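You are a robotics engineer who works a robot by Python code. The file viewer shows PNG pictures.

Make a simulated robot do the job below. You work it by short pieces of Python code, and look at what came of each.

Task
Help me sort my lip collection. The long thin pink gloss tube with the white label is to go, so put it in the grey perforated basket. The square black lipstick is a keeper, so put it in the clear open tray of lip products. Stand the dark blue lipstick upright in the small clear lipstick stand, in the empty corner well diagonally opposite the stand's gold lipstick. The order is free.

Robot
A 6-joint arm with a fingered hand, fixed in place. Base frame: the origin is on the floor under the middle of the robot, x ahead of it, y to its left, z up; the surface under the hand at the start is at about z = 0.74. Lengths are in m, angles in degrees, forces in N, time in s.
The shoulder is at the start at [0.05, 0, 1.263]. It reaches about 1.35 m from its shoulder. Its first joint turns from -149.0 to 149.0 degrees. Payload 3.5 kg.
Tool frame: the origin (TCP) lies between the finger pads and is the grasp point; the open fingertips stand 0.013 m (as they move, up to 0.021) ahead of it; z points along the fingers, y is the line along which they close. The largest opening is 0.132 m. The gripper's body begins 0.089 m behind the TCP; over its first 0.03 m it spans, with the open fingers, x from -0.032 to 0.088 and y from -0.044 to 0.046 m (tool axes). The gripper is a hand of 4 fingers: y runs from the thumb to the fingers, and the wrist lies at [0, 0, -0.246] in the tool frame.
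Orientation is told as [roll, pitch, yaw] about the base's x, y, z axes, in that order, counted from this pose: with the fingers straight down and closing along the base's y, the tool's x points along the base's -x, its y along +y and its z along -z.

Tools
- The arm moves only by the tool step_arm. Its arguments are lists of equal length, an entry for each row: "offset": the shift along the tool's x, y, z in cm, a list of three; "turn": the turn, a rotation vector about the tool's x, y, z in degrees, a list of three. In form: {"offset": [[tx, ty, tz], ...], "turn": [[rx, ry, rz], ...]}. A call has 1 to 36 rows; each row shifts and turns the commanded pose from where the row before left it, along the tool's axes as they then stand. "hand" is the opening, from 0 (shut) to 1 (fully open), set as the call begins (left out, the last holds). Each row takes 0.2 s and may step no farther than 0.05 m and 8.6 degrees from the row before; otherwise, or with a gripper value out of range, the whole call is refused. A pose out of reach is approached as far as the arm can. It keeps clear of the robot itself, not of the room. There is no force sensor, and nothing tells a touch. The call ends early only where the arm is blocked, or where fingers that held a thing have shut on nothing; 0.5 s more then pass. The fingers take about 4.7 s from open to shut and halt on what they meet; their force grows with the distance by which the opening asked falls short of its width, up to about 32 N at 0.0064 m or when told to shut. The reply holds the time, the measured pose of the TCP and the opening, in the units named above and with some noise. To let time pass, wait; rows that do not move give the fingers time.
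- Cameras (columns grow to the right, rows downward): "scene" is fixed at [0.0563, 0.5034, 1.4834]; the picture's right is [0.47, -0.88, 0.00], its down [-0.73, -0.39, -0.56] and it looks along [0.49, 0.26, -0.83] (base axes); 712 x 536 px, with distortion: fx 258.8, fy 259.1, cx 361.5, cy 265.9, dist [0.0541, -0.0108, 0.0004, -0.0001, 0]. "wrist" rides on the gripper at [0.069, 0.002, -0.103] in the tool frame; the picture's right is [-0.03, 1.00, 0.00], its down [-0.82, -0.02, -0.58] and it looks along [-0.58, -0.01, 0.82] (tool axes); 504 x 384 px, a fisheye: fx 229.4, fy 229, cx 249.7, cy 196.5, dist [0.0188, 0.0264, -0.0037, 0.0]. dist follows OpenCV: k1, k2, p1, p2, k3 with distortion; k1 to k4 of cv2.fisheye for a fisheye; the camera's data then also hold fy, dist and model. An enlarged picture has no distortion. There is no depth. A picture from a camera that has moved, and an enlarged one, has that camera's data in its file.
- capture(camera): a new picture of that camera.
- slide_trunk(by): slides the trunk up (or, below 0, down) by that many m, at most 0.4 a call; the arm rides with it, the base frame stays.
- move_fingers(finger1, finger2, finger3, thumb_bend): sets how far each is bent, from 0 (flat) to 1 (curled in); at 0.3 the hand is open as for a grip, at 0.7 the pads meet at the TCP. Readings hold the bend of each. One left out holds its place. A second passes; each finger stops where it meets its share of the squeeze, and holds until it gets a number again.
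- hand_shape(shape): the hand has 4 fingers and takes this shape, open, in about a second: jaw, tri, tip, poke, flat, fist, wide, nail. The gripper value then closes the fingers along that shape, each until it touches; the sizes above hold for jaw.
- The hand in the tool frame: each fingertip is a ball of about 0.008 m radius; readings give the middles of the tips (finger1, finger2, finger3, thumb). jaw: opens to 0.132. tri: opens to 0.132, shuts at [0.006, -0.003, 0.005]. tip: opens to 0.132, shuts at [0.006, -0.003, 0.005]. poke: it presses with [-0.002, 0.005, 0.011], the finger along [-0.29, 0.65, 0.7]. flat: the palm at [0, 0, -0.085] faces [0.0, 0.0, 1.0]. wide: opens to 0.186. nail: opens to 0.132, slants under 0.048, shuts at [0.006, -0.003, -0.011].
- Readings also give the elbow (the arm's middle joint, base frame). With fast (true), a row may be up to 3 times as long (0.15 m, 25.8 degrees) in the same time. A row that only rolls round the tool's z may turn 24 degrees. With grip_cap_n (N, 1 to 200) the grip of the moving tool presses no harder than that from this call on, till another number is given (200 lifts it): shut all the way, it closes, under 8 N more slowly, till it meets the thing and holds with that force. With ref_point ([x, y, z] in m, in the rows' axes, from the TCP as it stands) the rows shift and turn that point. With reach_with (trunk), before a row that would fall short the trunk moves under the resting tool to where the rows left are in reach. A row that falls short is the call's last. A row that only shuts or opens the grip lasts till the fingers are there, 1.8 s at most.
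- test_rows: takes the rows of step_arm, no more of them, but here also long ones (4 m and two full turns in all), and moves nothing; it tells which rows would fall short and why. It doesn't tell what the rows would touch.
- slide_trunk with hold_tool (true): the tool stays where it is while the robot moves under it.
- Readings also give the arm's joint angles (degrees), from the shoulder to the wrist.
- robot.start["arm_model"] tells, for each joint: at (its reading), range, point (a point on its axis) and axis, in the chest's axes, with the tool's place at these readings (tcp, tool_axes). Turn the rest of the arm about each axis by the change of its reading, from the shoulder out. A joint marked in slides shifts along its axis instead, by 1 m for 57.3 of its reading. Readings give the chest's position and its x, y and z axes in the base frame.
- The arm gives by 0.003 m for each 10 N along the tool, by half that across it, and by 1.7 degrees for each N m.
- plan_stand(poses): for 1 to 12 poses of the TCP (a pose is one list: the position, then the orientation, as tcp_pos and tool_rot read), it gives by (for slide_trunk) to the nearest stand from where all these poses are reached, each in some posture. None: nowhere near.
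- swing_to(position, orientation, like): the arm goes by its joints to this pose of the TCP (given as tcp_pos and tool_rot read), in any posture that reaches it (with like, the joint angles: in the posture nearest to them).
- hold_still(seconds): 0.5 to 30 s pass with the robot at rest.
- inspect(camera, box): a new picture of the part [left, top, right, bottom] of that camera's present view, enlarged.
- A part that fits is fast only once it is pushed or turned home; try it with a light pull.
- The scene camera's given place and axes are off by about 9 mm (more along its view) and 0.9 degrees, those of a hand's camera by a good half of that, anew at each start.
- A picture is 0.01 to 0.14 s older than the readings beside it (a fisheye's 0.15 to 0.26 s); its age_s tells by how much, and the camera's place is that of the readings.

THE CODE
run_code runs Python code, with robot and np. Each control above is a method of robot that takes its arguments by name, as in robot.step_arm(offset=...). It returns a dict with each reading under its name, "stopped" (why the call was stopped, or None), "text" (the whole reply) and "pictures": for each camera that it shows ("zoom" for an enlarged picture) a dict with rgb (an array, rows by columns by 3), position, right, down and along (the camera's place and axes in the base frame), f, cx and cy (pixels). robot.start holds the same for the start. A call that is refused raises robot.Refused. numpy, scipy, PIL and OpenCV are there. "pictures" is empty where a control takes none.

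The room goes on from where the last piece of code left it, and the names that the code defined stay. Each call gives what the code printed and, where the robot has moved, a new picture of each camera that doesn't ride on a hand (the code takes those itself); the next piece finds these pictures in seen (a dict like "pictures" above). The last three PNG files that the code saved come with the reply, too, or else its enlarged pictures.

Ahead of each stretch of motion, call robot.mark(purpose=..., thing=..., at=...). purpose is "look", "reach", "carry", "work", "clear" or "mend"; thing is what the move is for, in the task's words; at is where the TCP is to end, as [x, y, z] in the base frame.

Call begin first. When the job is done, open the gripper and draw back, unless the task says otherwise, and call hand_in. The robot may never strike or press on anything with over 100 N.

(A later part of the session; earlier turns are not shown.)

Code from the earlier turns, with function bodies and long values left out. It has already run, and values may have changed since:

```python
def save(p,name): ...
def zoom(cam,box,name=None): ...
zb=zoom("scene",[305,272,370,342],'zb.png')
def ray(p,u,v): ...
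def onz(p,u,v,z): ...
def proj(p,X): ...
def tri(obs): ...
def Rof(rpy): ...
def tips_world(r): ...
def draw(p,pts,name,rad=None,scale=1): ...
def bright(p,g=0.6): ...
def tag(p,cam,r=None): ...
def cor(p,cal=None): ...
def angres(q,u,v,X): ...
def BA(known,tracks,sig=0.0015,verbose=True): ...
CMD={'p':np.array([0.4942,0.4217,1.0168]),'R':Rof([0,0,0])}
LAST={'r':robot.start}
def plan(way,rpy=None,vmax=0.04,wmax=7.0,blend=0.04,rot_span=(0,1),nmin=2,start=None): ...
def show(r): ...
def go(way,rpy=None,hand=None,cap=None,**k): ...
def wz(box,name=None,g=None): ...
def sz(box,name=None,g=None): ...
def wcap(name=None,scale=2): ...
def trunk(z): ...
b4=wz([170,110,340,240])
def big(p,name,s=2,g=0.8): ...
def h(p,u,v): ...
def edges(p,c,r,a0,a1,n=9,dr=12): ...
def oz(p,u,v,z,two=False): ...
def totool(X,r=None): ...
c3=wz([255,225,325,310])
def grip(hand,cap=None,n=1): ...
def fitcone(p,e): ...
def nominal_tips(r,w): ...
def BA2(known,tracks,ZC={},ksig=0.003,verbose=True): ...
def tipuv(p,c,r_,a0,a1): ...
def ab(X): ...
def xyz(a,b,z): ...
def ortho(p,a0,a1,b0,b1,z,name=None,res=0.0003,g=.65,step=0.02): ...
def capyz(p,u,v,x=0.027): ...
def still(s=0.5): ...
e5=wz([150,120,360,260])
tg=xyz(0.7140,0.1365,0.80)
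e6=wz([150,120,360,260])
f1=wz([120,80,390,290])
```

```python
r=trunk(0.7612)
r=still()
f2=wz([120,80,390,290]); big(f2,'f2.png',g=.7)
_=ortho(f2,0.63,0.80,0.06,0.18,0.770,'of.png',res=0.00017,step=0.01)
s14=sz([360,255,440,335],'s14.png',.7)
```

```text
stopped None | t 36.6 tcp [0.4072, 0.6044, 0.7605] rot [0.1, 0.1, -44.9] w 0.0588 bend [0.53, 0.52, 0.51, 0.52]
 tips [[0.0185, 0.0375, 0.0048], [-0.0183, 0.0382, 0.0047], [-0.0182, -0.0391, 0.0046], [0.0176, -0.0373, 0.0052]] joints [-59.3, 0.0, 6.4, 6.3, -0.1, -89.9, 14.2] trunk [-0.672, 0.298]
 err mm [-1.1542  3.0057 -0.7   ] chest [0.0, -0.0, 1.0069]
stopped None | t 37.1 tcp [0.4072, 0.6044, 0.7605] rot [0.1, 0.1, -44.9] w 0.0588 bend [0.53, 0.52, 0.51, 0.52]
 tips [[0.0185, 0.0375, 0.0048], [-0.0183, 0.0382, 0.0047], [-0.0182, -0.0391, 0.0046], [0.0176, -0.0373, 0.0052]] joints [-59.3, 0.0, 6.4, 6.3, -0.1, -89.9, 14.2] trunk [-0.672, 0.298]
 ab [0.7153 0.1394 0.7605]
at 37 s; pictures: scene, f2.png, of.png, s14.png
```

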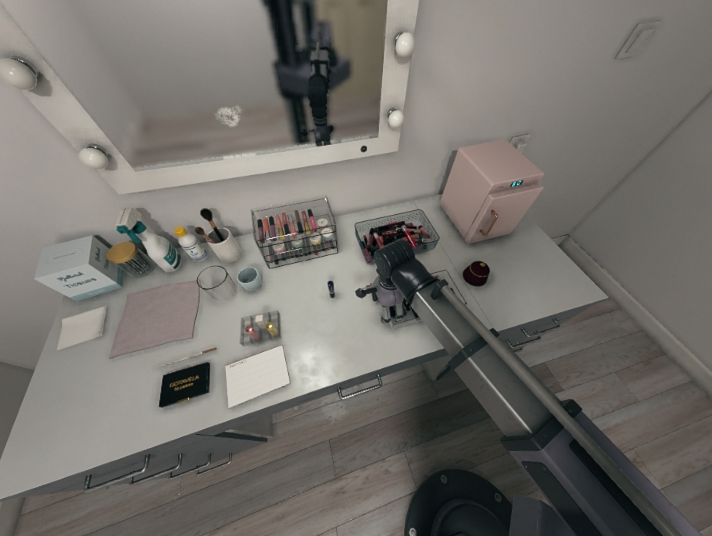

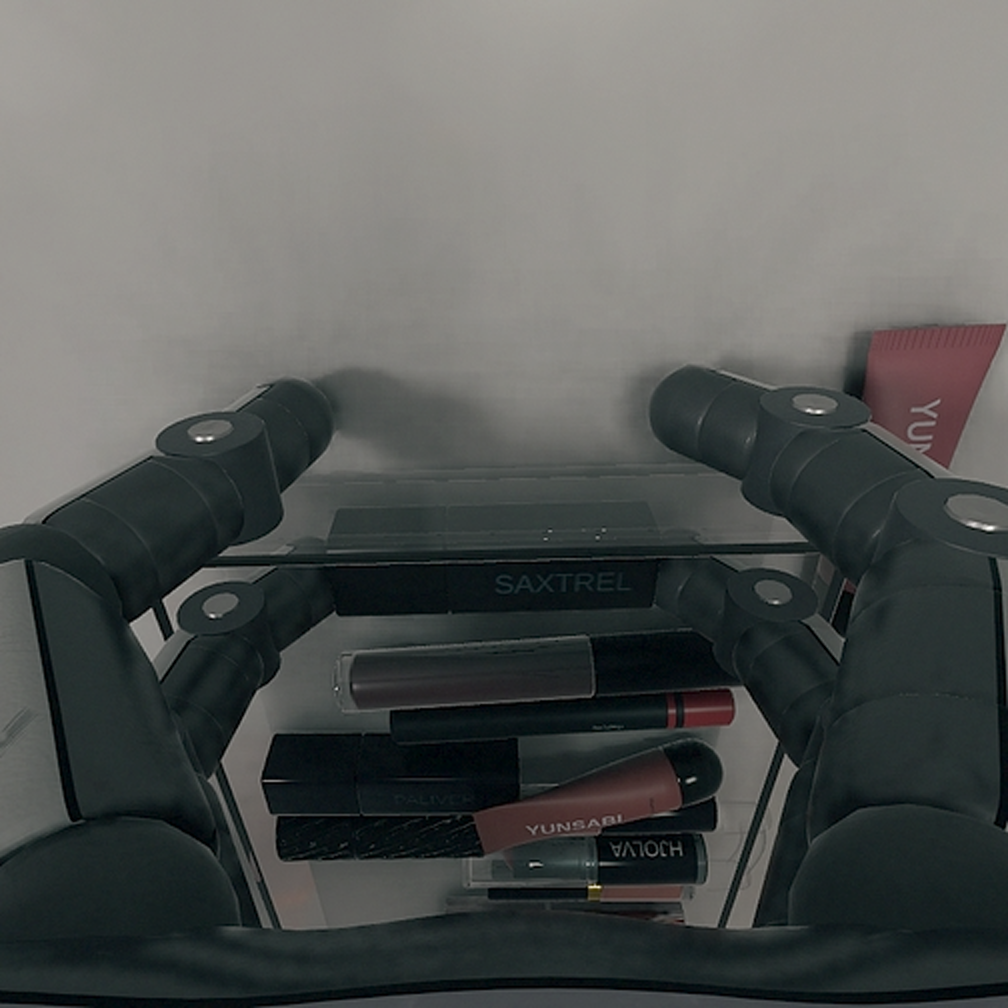

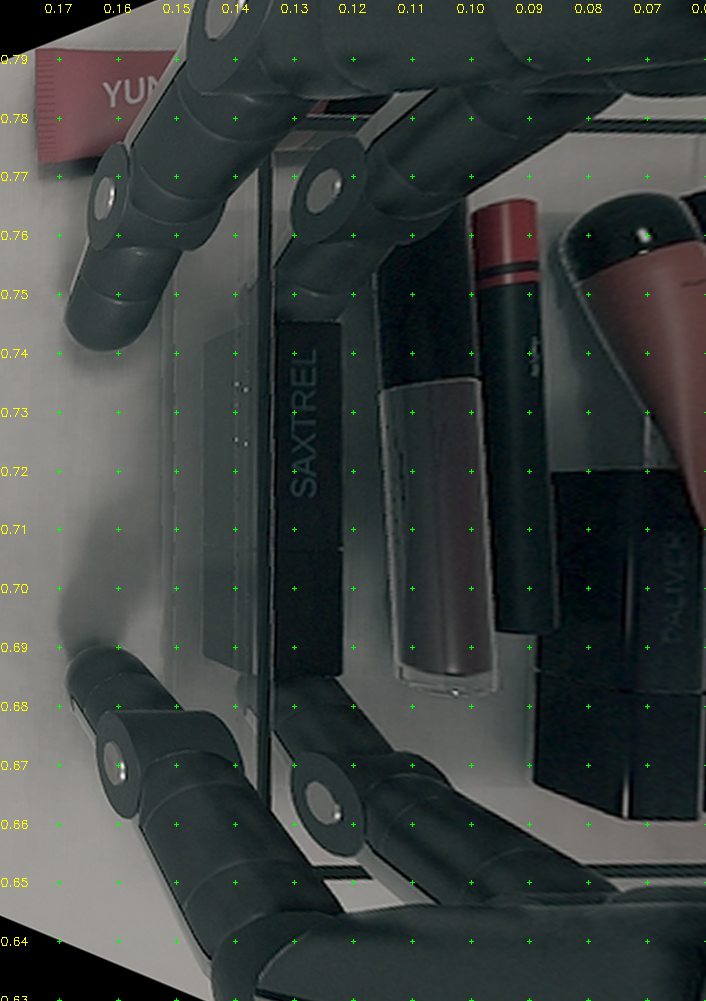

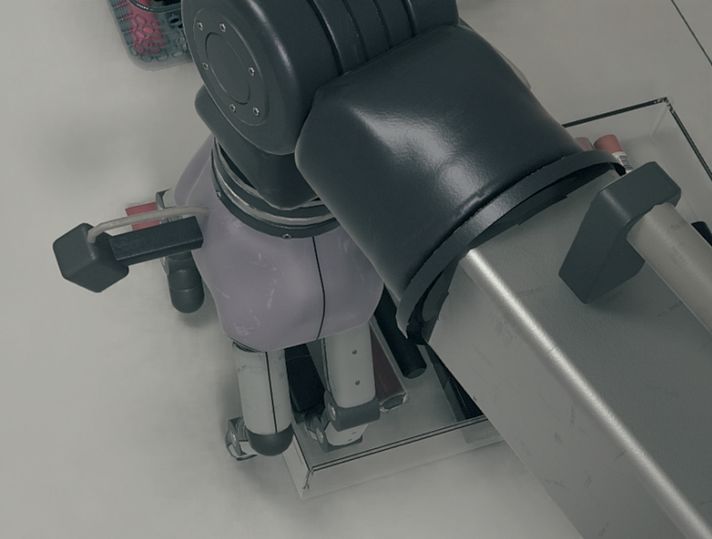

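```python
robot.mark(purpose="clear",thing="square black lipstick",at=[0.4072,0.6044,0.81])
r=grip(0.535)
f3=wz([120,80,390,290]); big(f3,'f3.png',g=.7)
assert r['grip_width']>0.067
r=trunk(0.8102)
f4=wz([120,80,390,290]); big(f4,'f4.png',g=.7)
```

```text
stopped None | t 38.4 tcp [0.4072, 0.6044, 0.7605] rot [0.1, 0.1, -44.9] w 0.0677 bend [0.49, 0.51, 0.51, 0.49]
 tips [[0.018, 0.043, 0.0049], [-0.0177, 0.0389, 0.0049], [-0.0182, -0.0391, 0.0046], [0.018, -0.0432, 0.0045]] joints [-59.3, 0.0, 6.4, 6.3, -0.1, -89.9, 14.2] trunk [-0.672, 0.298]
stopped None | t 39.6 tcp [0.408, 0.603, 0.8087] rot [0.1, 0.1, -44.9] w 0.0683 bend [0.49, 0.51, 0.51, 0.49]
 tips [[0.018, 0.043, 0.0049], [-0.0172, 0.0409, 0.0055], [-0.0188, -0.0395, 0.0048], [0.018, -0.0432, 0.0045]] joints [-59.3, 0.0, 6.4, 6.3, -0.1, -89.9, 14.2] trunk [-0.721, 0.249]
 err mm [-0.3542  1.6057 -1.5   ] chest [0.0, -0.0004, 1.0547]
at 40 s; pictures: scene, f3.png, f4.png
```

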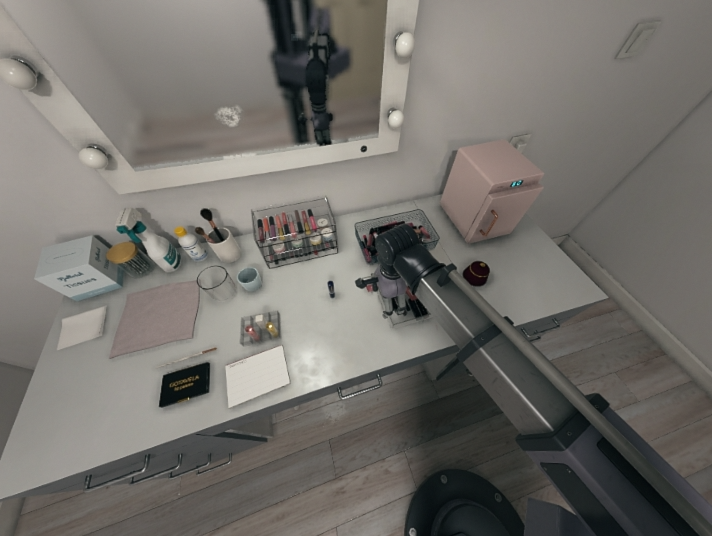

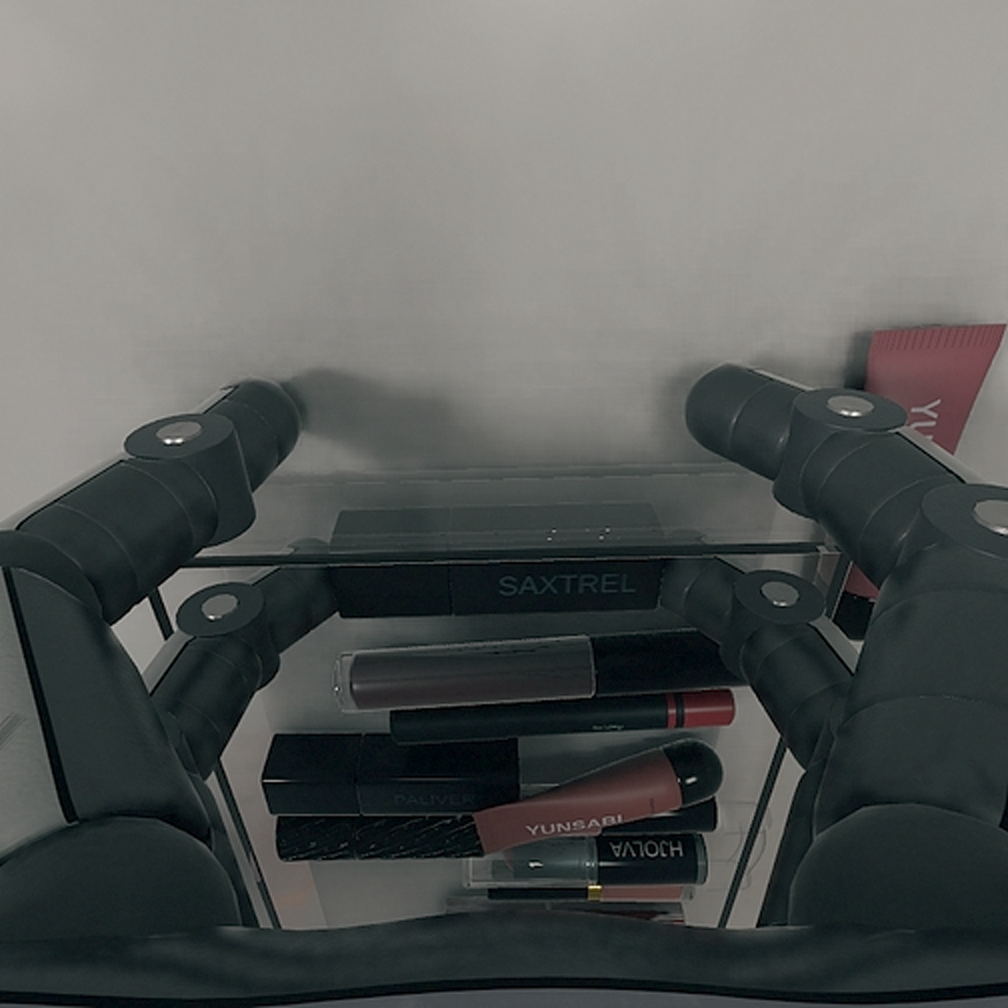

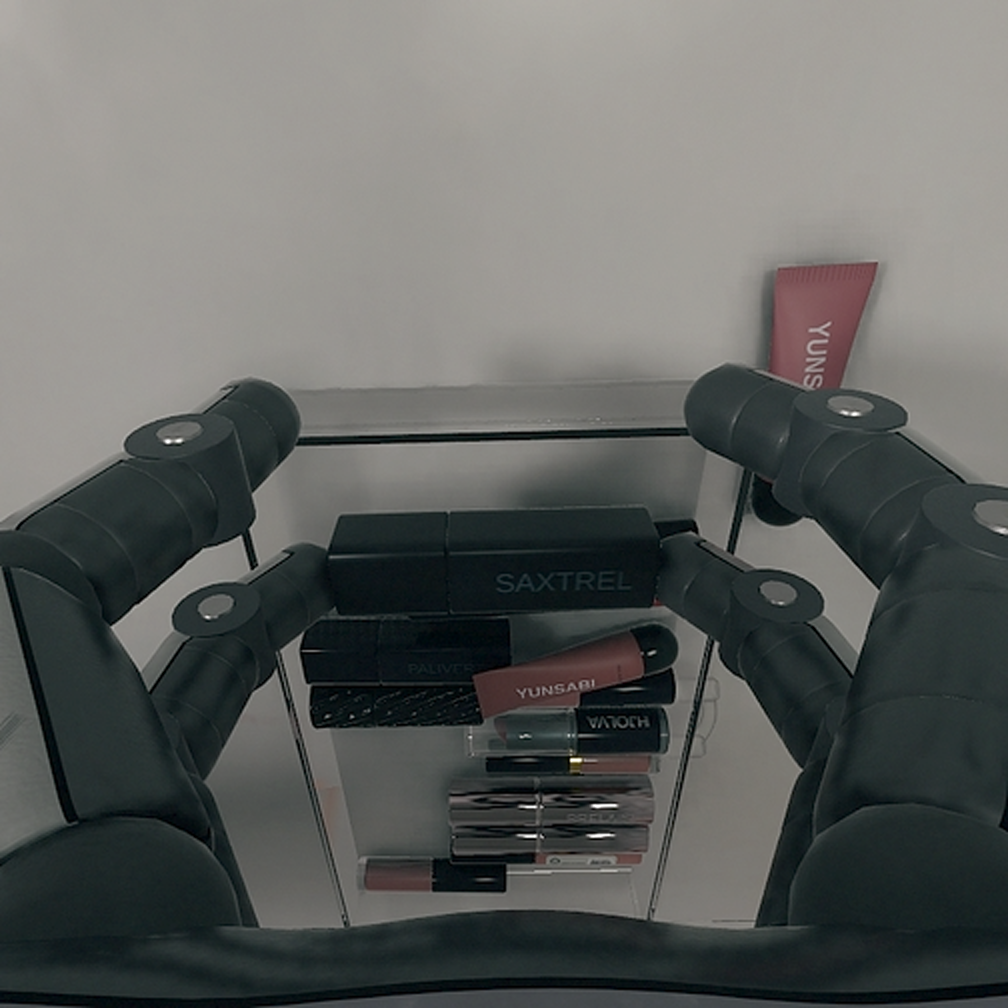

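```python
robot.mark(purpose="mend",thing="square black lipstick",at=[0.4072,0.6044,0.761])
r=grip(0.46)
r=trunk(0.7617)
r=grip(0.58)
r=still()
f5=wz([120,80,390,290]); big(f5,'f5.png',g=.7)
_=ortho(f5,0.63,0.80,0.06,0.18,0.770,'of.png',res=0.00017,step=0.01)
```

```text
stopped None | t 40.7 tcp [0.408, 0.603, 0.8087] rot [0.1, 0.1, -44.9] w 0.0615 bend [0.52, 0.5, 0.5, 0.52]
 tips [[0.0186, 0.0386, 0.005], [-0.0172, 0.0409, 0.0055], [-0.0188, -0.0395, 0.0048], [0.0179, -0.0381, 0.0055]] joints [-59.3, 0.0, 6.4, 6.3, -0.1, -89.9, 14.2] trunk [-0.721, 0.249]
stopped None | t 41.9 tcp [0.4091, 0.6039, 0.7615] rot [0.1, 0.1, -44.9] w 0.0616 bend [0.52, 0.51, 0.51, 0.51]
 tips [[0.0186, 0.0386, 0.005], [-0.0179, 0.0392, 0.006], [-0.0182, -0.0398, 0.0059], [0.0184, -0.0391, 0.0056]] joints [-59.3, 0.0, 6.4, 6.3, -0.1, -89.9, 14.2] trunk [-0.672, 0.298]
 err mm [ 0.7458  2.5057 -0.2   ] chest [-0.0007, 0.0003, 1.0072]
stopped None | t 43.0 tcp [0.4089, 0.6038, 0.7616] rot [0.1, 0.1, -44.9] w 0.0748 bend [0.47, 0.48, 0.48, 0.47]
 tips [[0.0178, 0.0451, 0.0055], [-0.0177, 0.0433, 0.0066], [-0.0178, -0.0443, 0.0064], [0.0175, -0.0463, 0.0055]] joints [-59.3, 0.0, 6.4, 6.3, -0.1, -89.9, 14.2] trunk [-0.672, 0.298]
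stopped None | t 43.5 tcp [0.409, 0.6038, 0.7616] rot [0.2, 0.1, -44.9] w 0.0744 bend [0.47, 0.49, 0.48, 0.47]
 tips [[0.0178, 0.0451, 0.0055], [-0.0189, 0.0431, 0.005], [-0.0177, -0.0443, 0.0043], [0.0175, -0.0463, 0.0055]] joints [-59.3, 0.0, 6.4, 6.3, -0.1, -89.9, 14.2] trunk [-0.672, 0.298]
 ab [0.7162 0.1377 0.7616]
at 44 s; pictures: scene, f5.png, of.png
```

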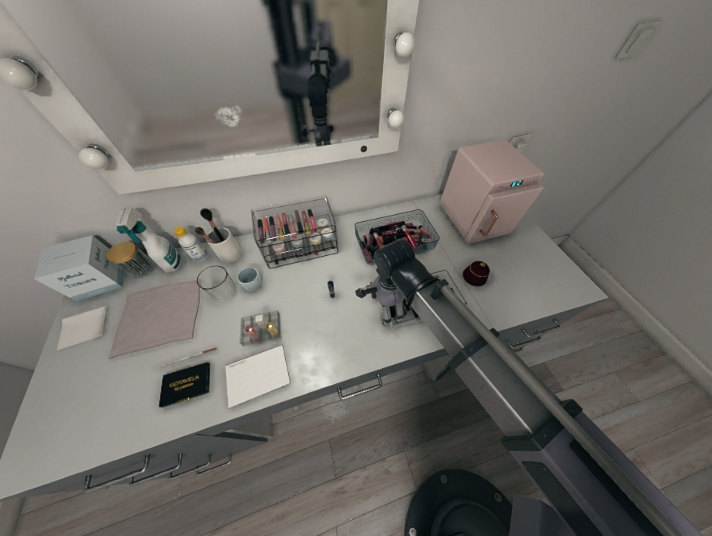

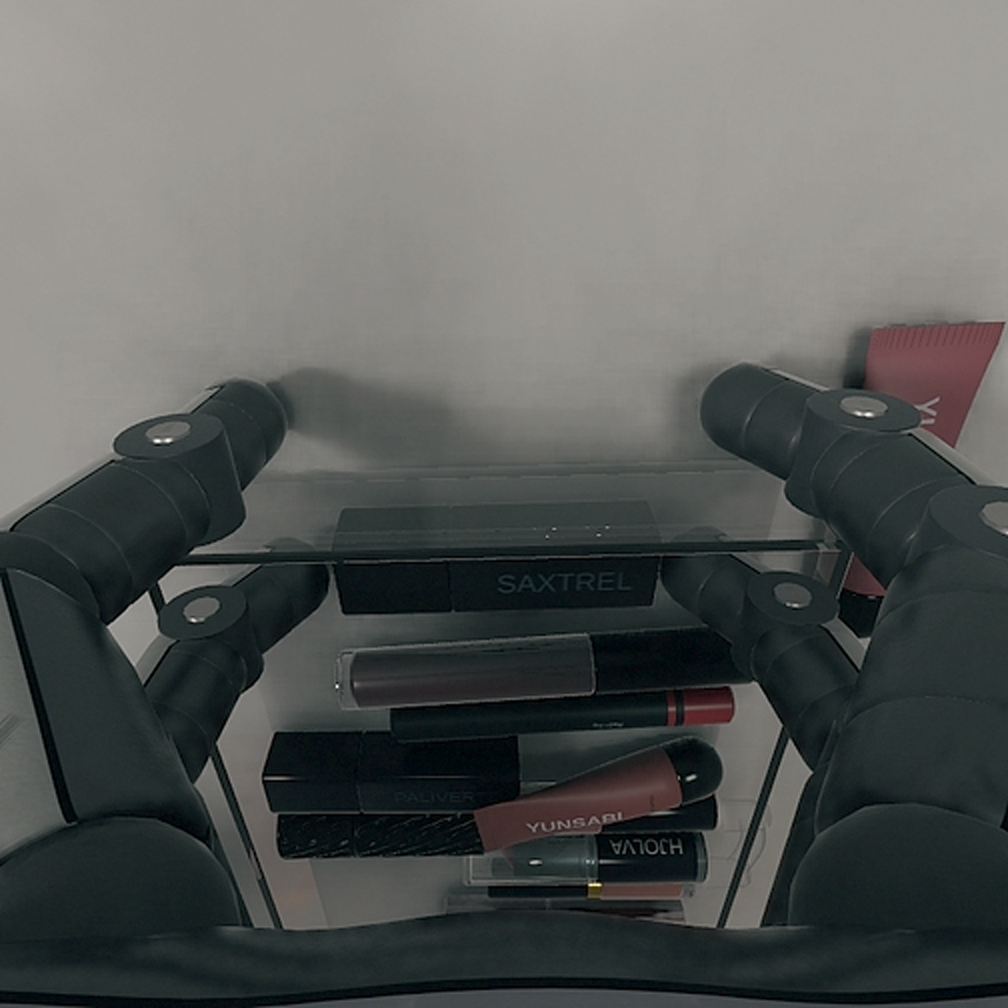

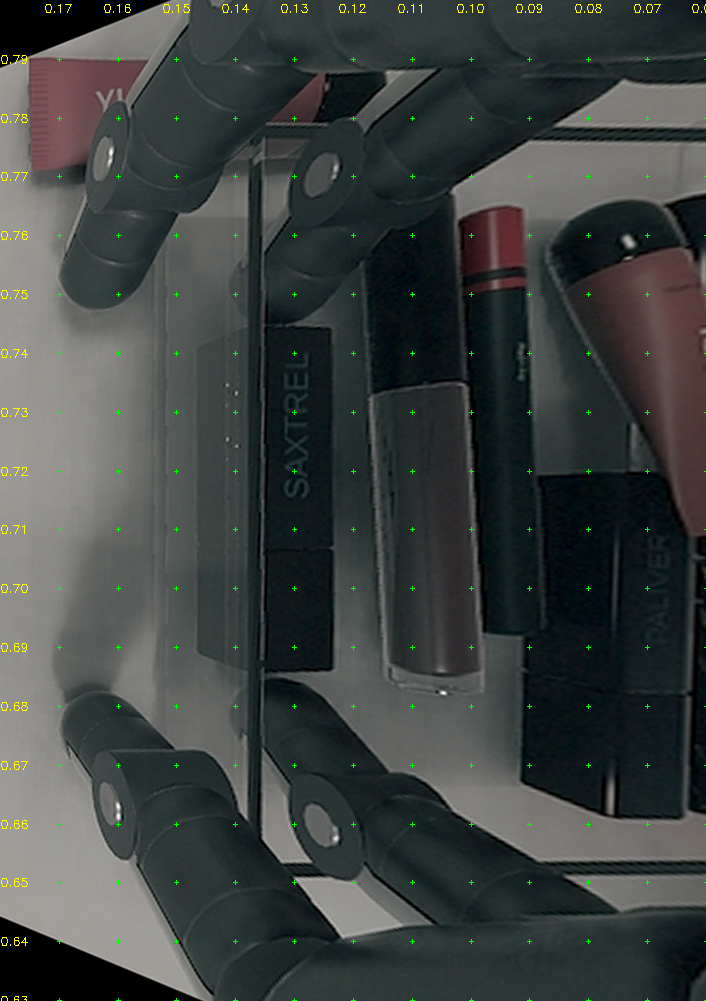

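```python
robot.mark(purpose="clear",thing="square black lipstick",at=[0.408,0.604,0.81])
r=trunk(0.8108)
w7=wcap('w7.png')
print('blue top from pictures',ab(oz(zb,300,85,.8164)),ab(oz(b4,656,824,.8164,1)),'dia',np.linalg.norm(oz(b4,604,826,.8164,1)-oz(b4,708,820,.8164,1)))
print('base',ab(oz(c3,440,280,.7405,1)),np.linalg.norm(oz(c3,330,295,.7405,1)-oz(c3,552,275,.7405,1)))
```

```text
stopped None | t 44.8 tcp [0.4094, 0.6024, 0.8094] rot [0.1, 0.0, -44.9] w 0.0791 bend [0.47, 0.46, 0.46, 0.46]
 tips [[0.0178, 0.0451, 0.0055], [-0.018, 0.0466, 0.0062], [-0.017, -0.0468, 0.0056], [0.0175, -0.0463, 0.0055]] joints [-59.3, 0.0, 6.4, 6.3, -0.1, -89.9, 14.2] trunk [-0.722, 0.248]
 err mm [ 1.0458  1.0057 -1.4   ] chest [-0.0001, -0.0001, 1.0558]
blue top from pictures [0.8105 0.2795 0.8164] [0.8106 0.2796 0.8164] dia 0.017633778681272715
base [0.8075 0.2797 0.7405] 0.017824800992273536
at 45 s; pictures: scene, w7.png
```

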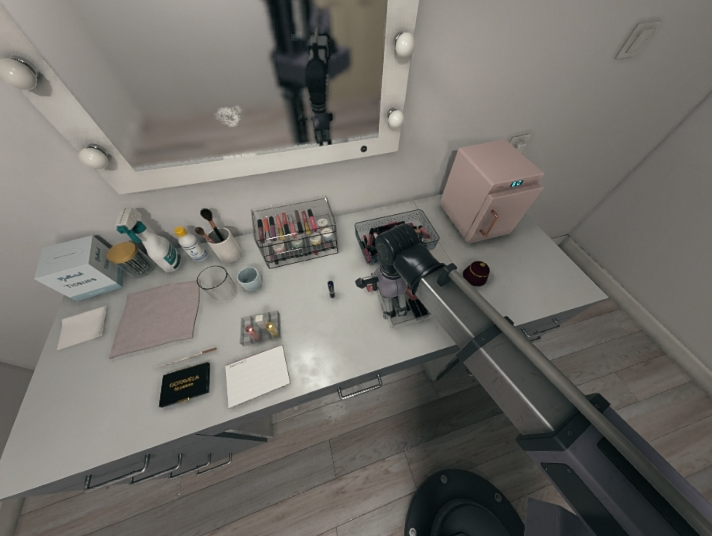

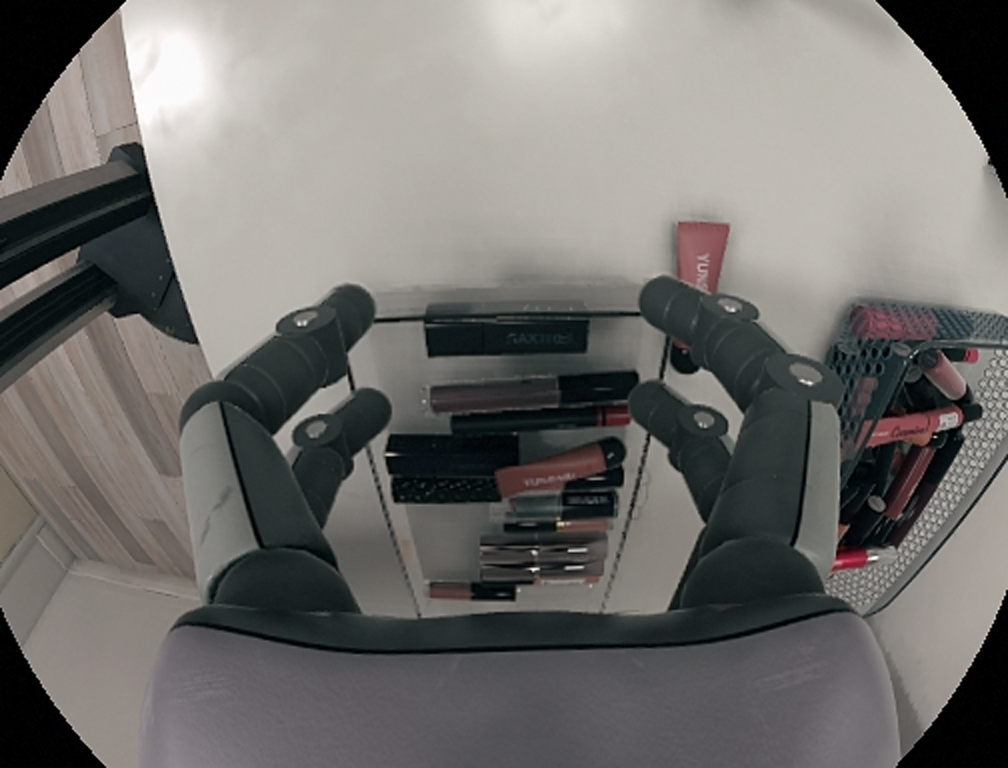

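```python
z=CMD['p'][2]
tg=xyz(0.8085,0.2980,z)
robot.mark(purpose="reach",thing="dark blue lipstick",at=[float(tg[0]),float(tg[1]),0.81])
r=go([xyz(0.8085,0.185,z),tg],hand=0.36,blend=0.05,vmax=0.028)
r=still()
g1=wz([170,100,340,250]); big(g1,'g1.png',g=.7)
_=ortho(g1,0.76,0.86,0.24,0.34,0.8164,'og.png',res=0.000125,step=0.01)
s15=sz([300,265,360,315],'s15.png',.7)
```

```text
stopped None | t 45.9 tcp [0.4201, 0.6468, 0.81] rot [0.1, 0.0, -44.9] w 0.0468 bend [0.57, 0.56, 0.57, 0.55]
 tips [[0.0178, 0.0289, 0.0052], [-0.018, 0.0307, 0.0051], [-0.0173, -0.0306, 0.0052], [0.0178, -0.032, 0.0057]] joints [-60.3, 0.0, 7.7, 7.6, -0.1, -89.9, 15.1] trunk [-0.722, 0.248]
 rows 10 err mm [  59.122  -135.6137   -0.8   ]
stopped None | t 46.4 tcp [0.4201, 0.6466, 0.81] rot [0.1, 0.0, -44.9] w 0.0486 bend [0.56, 0.55, 0.56, 0.55]
 tips [[0.0177, 0.0308, 0.0047], [-0.0181, 0.032, 0.0049], [-0.0187, -0.0312, 0.0051], [0.0178, -0.032, 0.0057]] joints [-60.3, 0.0, 7.7, 7.6, -0.1, -89.9, 15.1] trunk [-0.722, 0.248]
 ab [0.7543 0.1602 0.81  ]
at 46 s; pictures: scene, g1.png, og.png, s15.png
```

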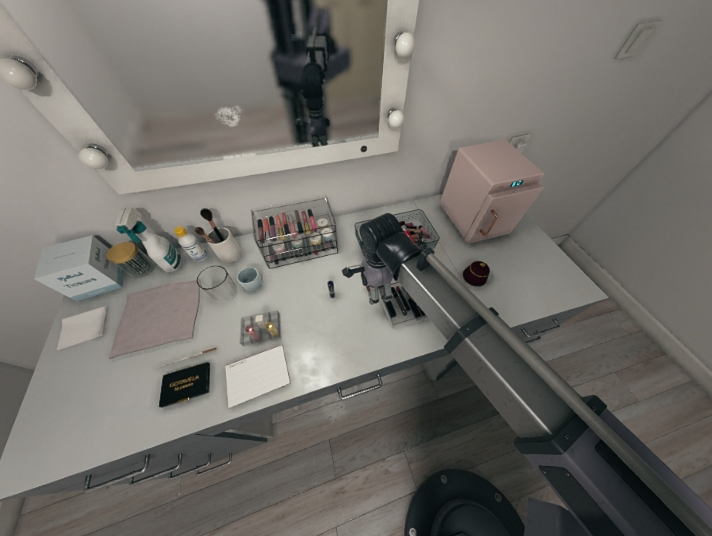

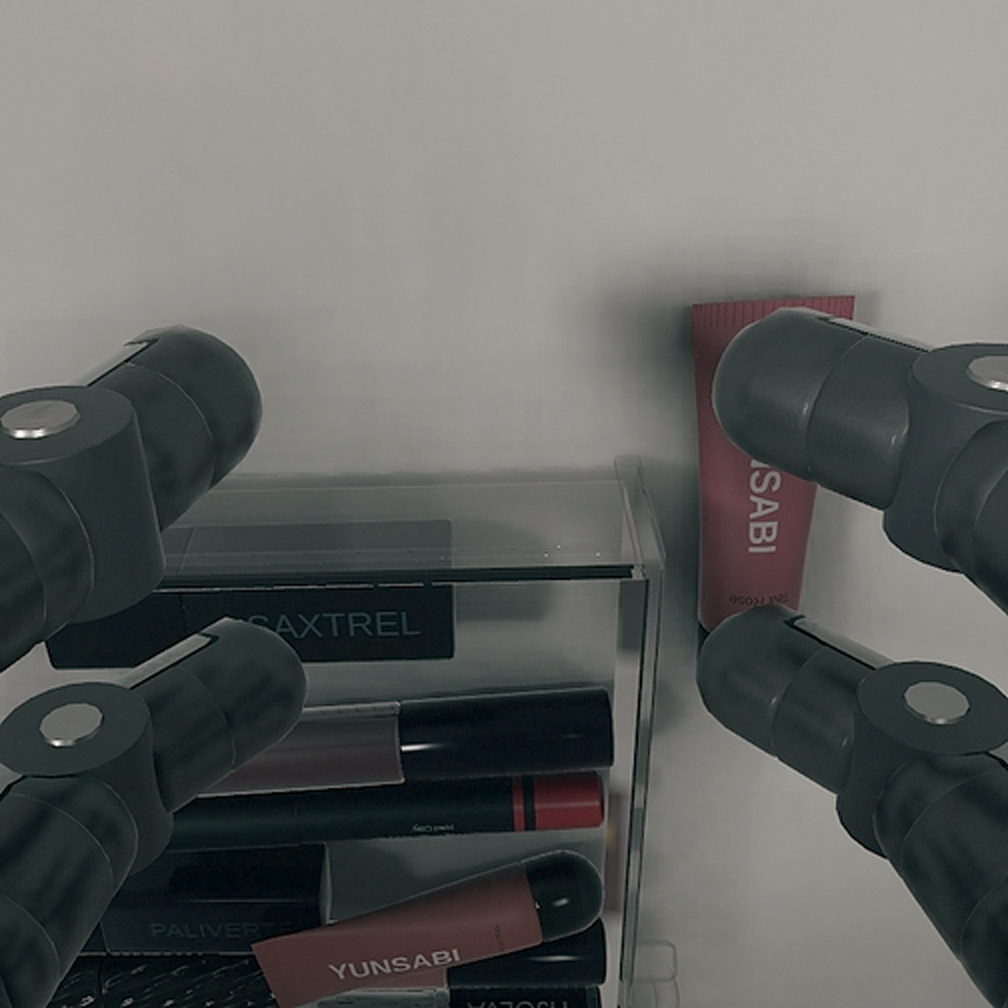

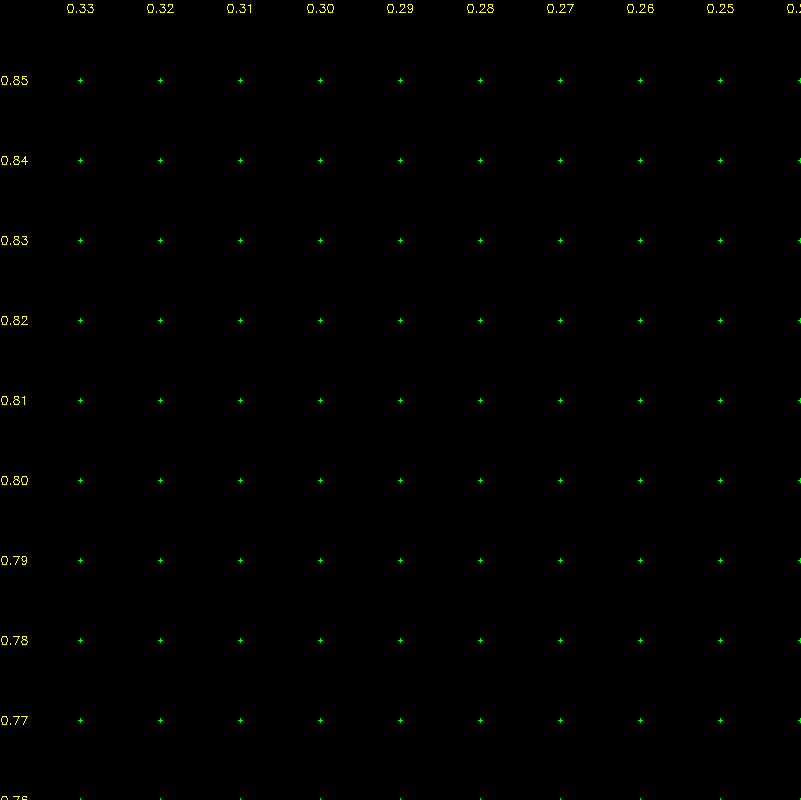

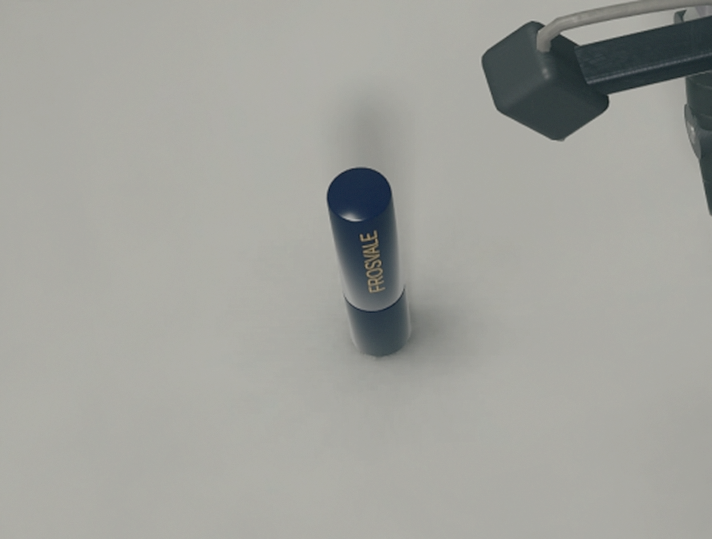

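```python
print(LAST['r']['text'])
CMD['p']=np.array(LAST['r']['tcp_pos'],float)
z=CMD['p'][2]; tg=xyz(0.8085,0.2980,z)
off,turn,_,_=plan([xyz(0.8085,0.19,z),tg],blend=0.04,vmax=0.028)
print(np.round(off,2))
print(robot.test_rows(offset=off,turn=turn)['text'])
for dz in [-.5,-.4,-.3,-.2,-.1,0,.1,.2,.3,.4,.5]:
    print(dz, robot.test_rows(offset=[[0,0,dz]],turn=[[0,0,0]])['text'][:130].replace('\n',' '))
```

```text
clock: 46.4
tcp_pos: [0.4201, 0.6466, 0.81]
tool_rot: [0.1, 0.0, -44.9]
grip_width: 0.0486
shape: jaw
bend: [0.56, 0.55, 0.56, 0.55]
fingertips: [[0.0177, 0.0308, 0.0047], [-0.0181, 0.032, 0.0049], [-0.0187, -0.0312, 0.0051], [0.0178, -0.032, 0.0057]]
joint angles: [-60.3, 0.0, 7.7, 7.6, -0.1, -89.9, 15.1]
elbow: [0.3737, 0.5623, 1.0548]
trunk travel left (down, up): [-0.722, 0.248]
chest position: [-0.0001, -0.0001, 1.0558]
chest axes: [[1.0, 0.0, 0.0], [0.0, 1.0, 0.0], [0.0, 0.0, 1.0]]
[[ 0.43  0.78  0.  ]
 [ 1.08  1.87  0.  ]
 [ 1.79  1.77 -0.  ]
 [ 2.36  0.9   0.  ]
 [ 2.53  0.11  0.  ]
 [ 2.54 -0.    0.  ]
 [ 2.16 -0.    0.  ]
 [ 0.89  0.    0.  ]]
every row is in reach
fingertips at the last pose, as now bent (base frame): [[0.372, 0.816, 0.808], [0.398, 0.791, 0.808], [0.353, 0.747, 0.808], [0.327, 0.771, 0.808]]
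-0.5 would fall short: row 1 (row 1: the arm can't take that pose from this posture; short by 0.006 m and 0.0 degrees; no clear posture
-0.4 would fall short: row 1 (row 1: the arm can't take that pose from this posture; short by 0.005 m and 0.0 degrees; no clear posture
-0.3 would fall short: row 1 (row 1: the arm can't take that pose from this posture; short by 0.004 m and 0.0 degrees; no clear posture
-0.2 would fall short: row 1 (row 1: the arm can't take that pose from this posture; short by 0.003 m and 0.0 degrees; no clear posture
-0.1 every row is in reach fingertips at the last pose, as now bent (base frame): [[0.431, 0.68, 0.809], [0.457, 0.655, 0.809], [0.412,
0 every row is in reach fingertips at the last pose, as now bent (base frame): [[0.431, 0.68, 0.808], [0.457, 0.655, 0.808], [0.412,
0.1 every row is in reach fingertips at the last pose, as now bent (base frame): [[0.431, 0.68, 0.807], [0.457, 0.655, 0.807], [0.412,
0.2 every row is in reach fingertips at the last pose, as now bent (base frame): [[0.431, 0.68, 0.806], [0.457, 0.655, 0.806], [0.412,
0.3 every row is in reach fingertips at the last pose, as now bent (base frame): [[0.431, 0.68, 0.805], [0.457, 0.655, 0.805], [0.412,
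0.4 every row is in reach fingertips at the last pose, as now bent (base frame): [[0.431, 0.68, 0.804], [0.457, 0.655, 0.804], [0.412,
0.5 would fall short: row 1 (row 1: the arm can't take that pose from this posture; short by 0.004 m and 0.0 degrees; no clear posture
at 46 s; pictures: scene
```

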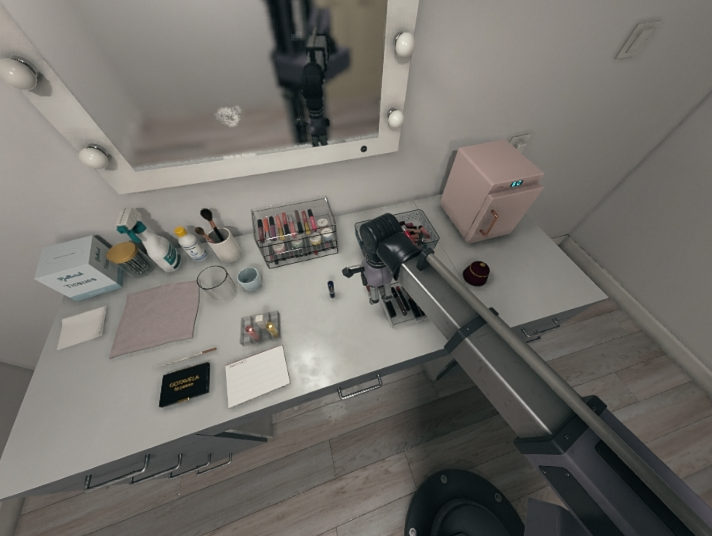

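```python
KEY='fingertips at the last pose, as now bent (base frame)'
def level(off,turn):
    ok=[]
    for dz in np.arange(-.6,.61,.05):
        o=[list(x) for x in off]; o[0][2]+=float(dz)
        if robot.test_rows(offset=o,turn=turn)['text'].startswith('every'): ok.append(dz)
    assert ok,'no level fits'
    return float(np.mean(ok)),(min(ok),max(ok))
def go(way,rpy=None,hand=None,cap=None,**k):
    off,turn,p,R=plan(way,rpy,**k)
    dz,rng=level(off,turn); off[0][2]+=dz
    t=robot.test_rows(offset=off,turn=turn); print('level',dz,rng,'pred',ab(np.mean(t[KEY],0)),'want',ab(p))
    a=dict(offset=off,turn=turn)
    if hand is not None: a['hand']=hand
    if cap is not None: a['grip_cap_n']=cap
    assert np.linalg.norm(np.mean(t[KEY],0)[:2]-p[:2])<0.005
    r=robot.step_arm(**a); LAST['r']=r
    CMD['p'],CMD['R']=p,R
    show(r); e=(np.array(r['tcp_pos'])-p)*1000; print(' rows',len(off),'err mm',e)
    if r['stopped'] or np.linalg.norm(e)>6: print(r['text'])
    return r
r=go([xyz(0.8085,0.19,z),tg],blend=0.04,vmax=0.028)
r=still()
g1=wz([170,100,340,250]); big(g1,'g1.png',g=.7)
_=ortho(g1,0.76,0.86,0.24,0.34,0.8164,'og.png',res=0.000125,step=0.01)
s15=sz([300,265,360,315],'s15.png',.7)
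```

```text
level 0.15000000000000066 (np.float64(5.551115123125783e-16), np.float64(0.3000000000000008)) pred [0.8088 0.2961 0.806 ] want [0.8085 0.298  0.81  ]
stopped None | t 48.3 tcp [0.3615, 0.7849, 0.8105] rot [0.1, 0.0, -44.9] w 0.0486 bend [0.56, 0.55, 0.56, 0.55]
 tips [[0.0177, 0.0308, 0.0047], [-0.0181, 0.032, 0.0049], [-0.0187, -0.0312, 0.0051], [0.0178, -0.032, 0.0057]] joints [-68.4, 0.0, 10.4, 10.3, -0.2, -89.9, 23.2] trunk [-0.722, 0.248]
 rows 8 err mm [0.522  2.4863 0.5   ]
stopped None | t 48.8 tcp [0.3617, 0.7845, 0.8106] rot [0.1, 0.0, -44.9] w 0.0486 bend [0.56, 0.55, 0.56, 0.55]
 tips [[0.0177, 0.0308, 0.0047], [-0.0181, 0.032, 0.0049], [-0.0187, -0.0312, 0.0051], [0.0178, -0.032, 0.0057]] joints [-68.4, 0.0, 10.4, 10.3, -0.1, -89.9, 23.2] trunk [-0.722, 0.248]
 ab [0.8105 0.299  0.8106]
at 49 s; pictures: scene, g1.png, og.png, s15.png
```

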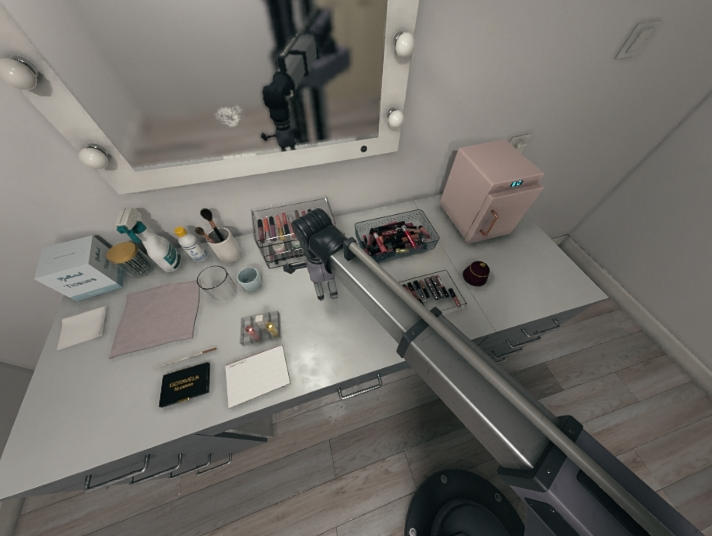

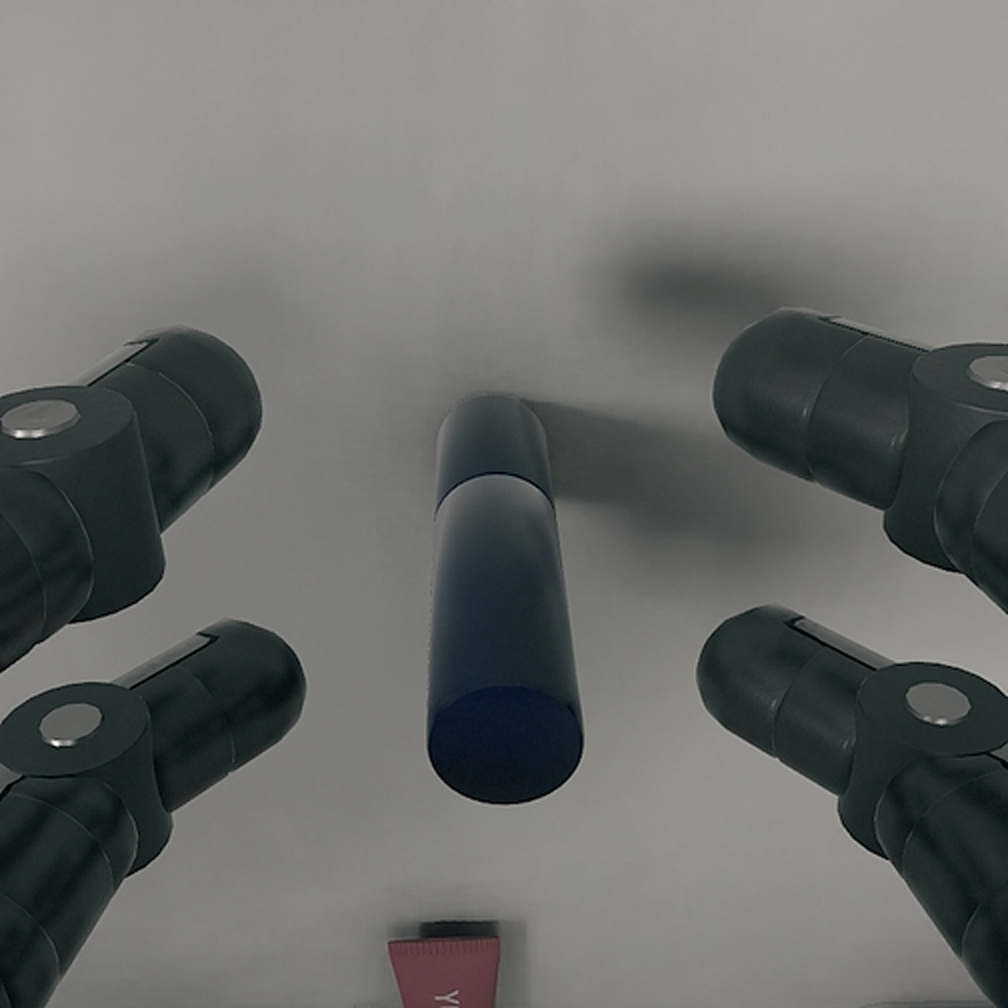

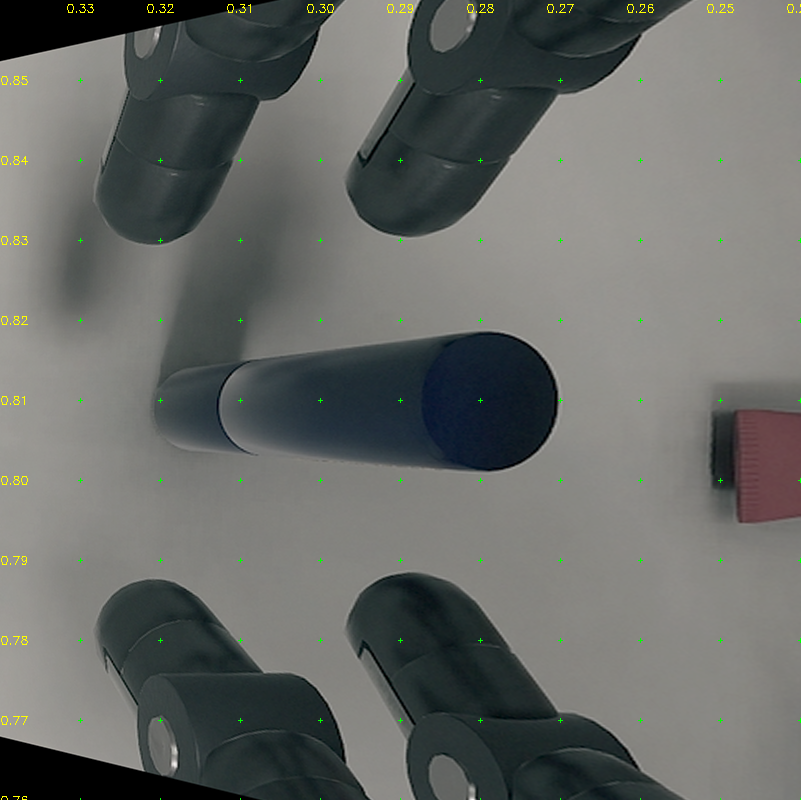

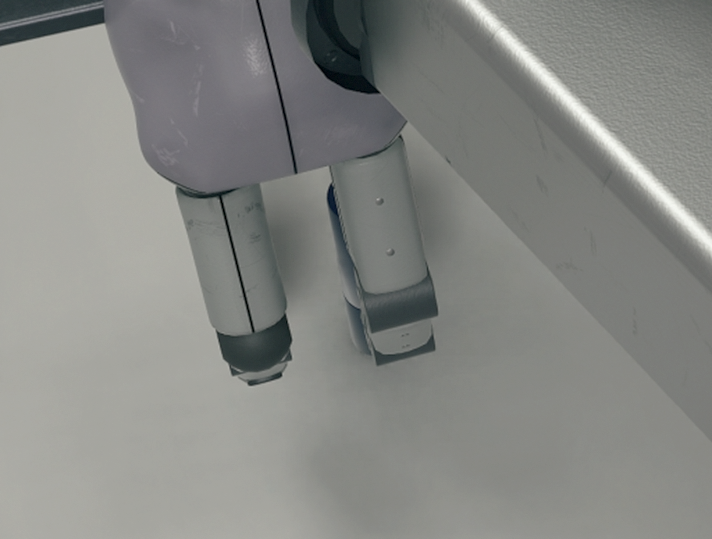

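```python
r=LAST['r']; Rt=Rof(r['tool_rot']); tp=np.array(r['tcp_pos'])
pts=[tp+Rt@np.array(q) for q in [(-.018,-.032,.005),(-.018,-.0535,-.013),(-.018,-.060,-.044),(-.018,-.05,-.075),(.018,-.0535,-.013),(.018,-.060,-.044),(.018,-.05,-.075),(0,-.044,-.095)]]
s16=sz([308,275,348,308])
q=cor(bright(s16,.6)); draw(q,pts+[xyz(.8095,.2796+s*.0088,zz) for s in (-1,1) for zz in (.74,.766,.8164)],'s16.png',scale=1.5)
s17=sz([300,265,360,315])
```

```text
at 49 s; pictures: s16.png
```

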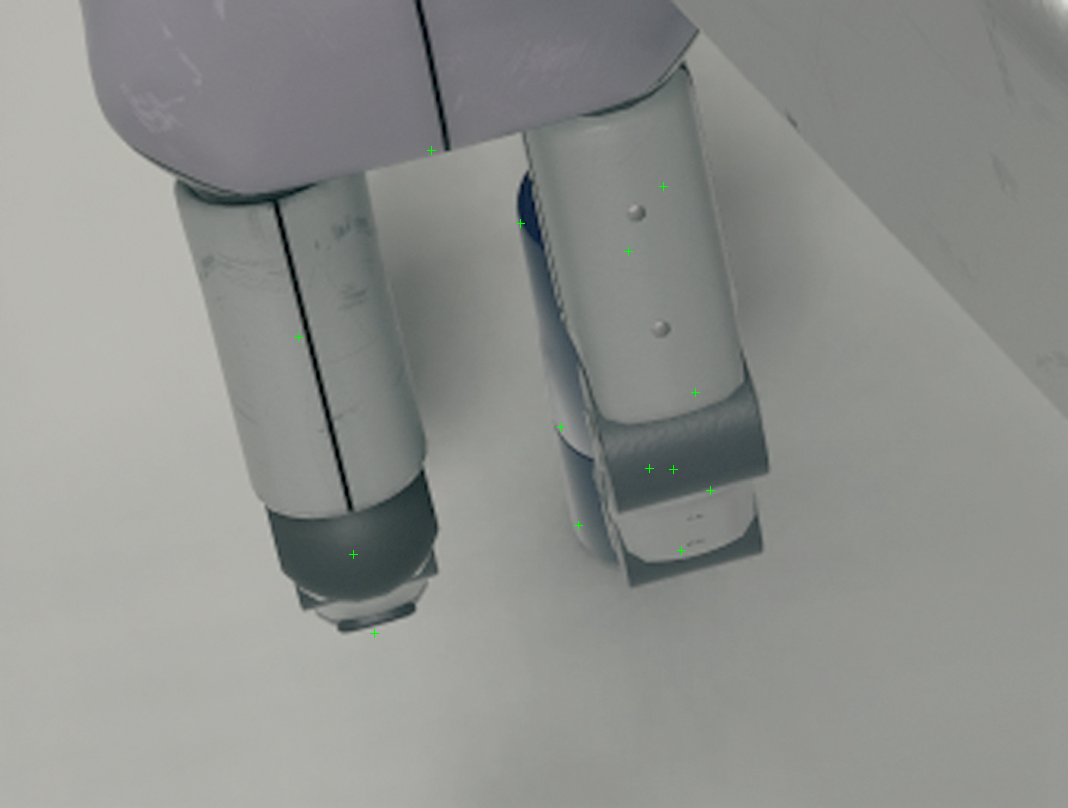

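```python
r=grip(0.075,cap=7)
r=still()
g2=wz([170,100,340,250]); big(g2,'g2.png',g=.7)
_=ortho(g2,0.76,0.86,0.24,0.34,0.8164,'og.png',res=0.000125,step=0.01)
s18=sz([308,275,348,308],'s18.png',.6)
```

```text
stopped None | t 50.5 tcp [0.3617, 0.7845, 0.8106] rot [0.1, 0.0, -44.9] w 0.0131 bend [0.72, 0.66, 0.66, 0.67]
 tips [[0.0181, 0.006, 0.0023], [-0.018, 0.0144, 0.0052], [-0.0172, -0.0152, 0.0052], [0.0177, -0.0081, 0.0016]] joints [-68.4, 0.0, 10.4, 10.3, -0.1, -89.9, 23.2] trunk [-0.722, 0.248]
stopped None | t 51.0 tcp [0.3617, 0.7845, 0.8106] rot [0.1, 0.0, -44.9] w 0.012 bend [0.72, 0.67, 0.66, 0.68]
 tips [[0.0181, 0.006, 0.0023], [-0.018, 0.0144, 0.0052], [-0.0172, -0.0152, 0.0052], [0.0177, -0.0073, 0.0036]] joints [-68.4, 0.0, 10.4, 10.3, -0.1, -89.9, 23.2] trunk [-0.722, 0.248]
 ab [0.8105 0.299  0.8106]
at 51 s; pictures: scene, g2.png, og.png, s18.png
```

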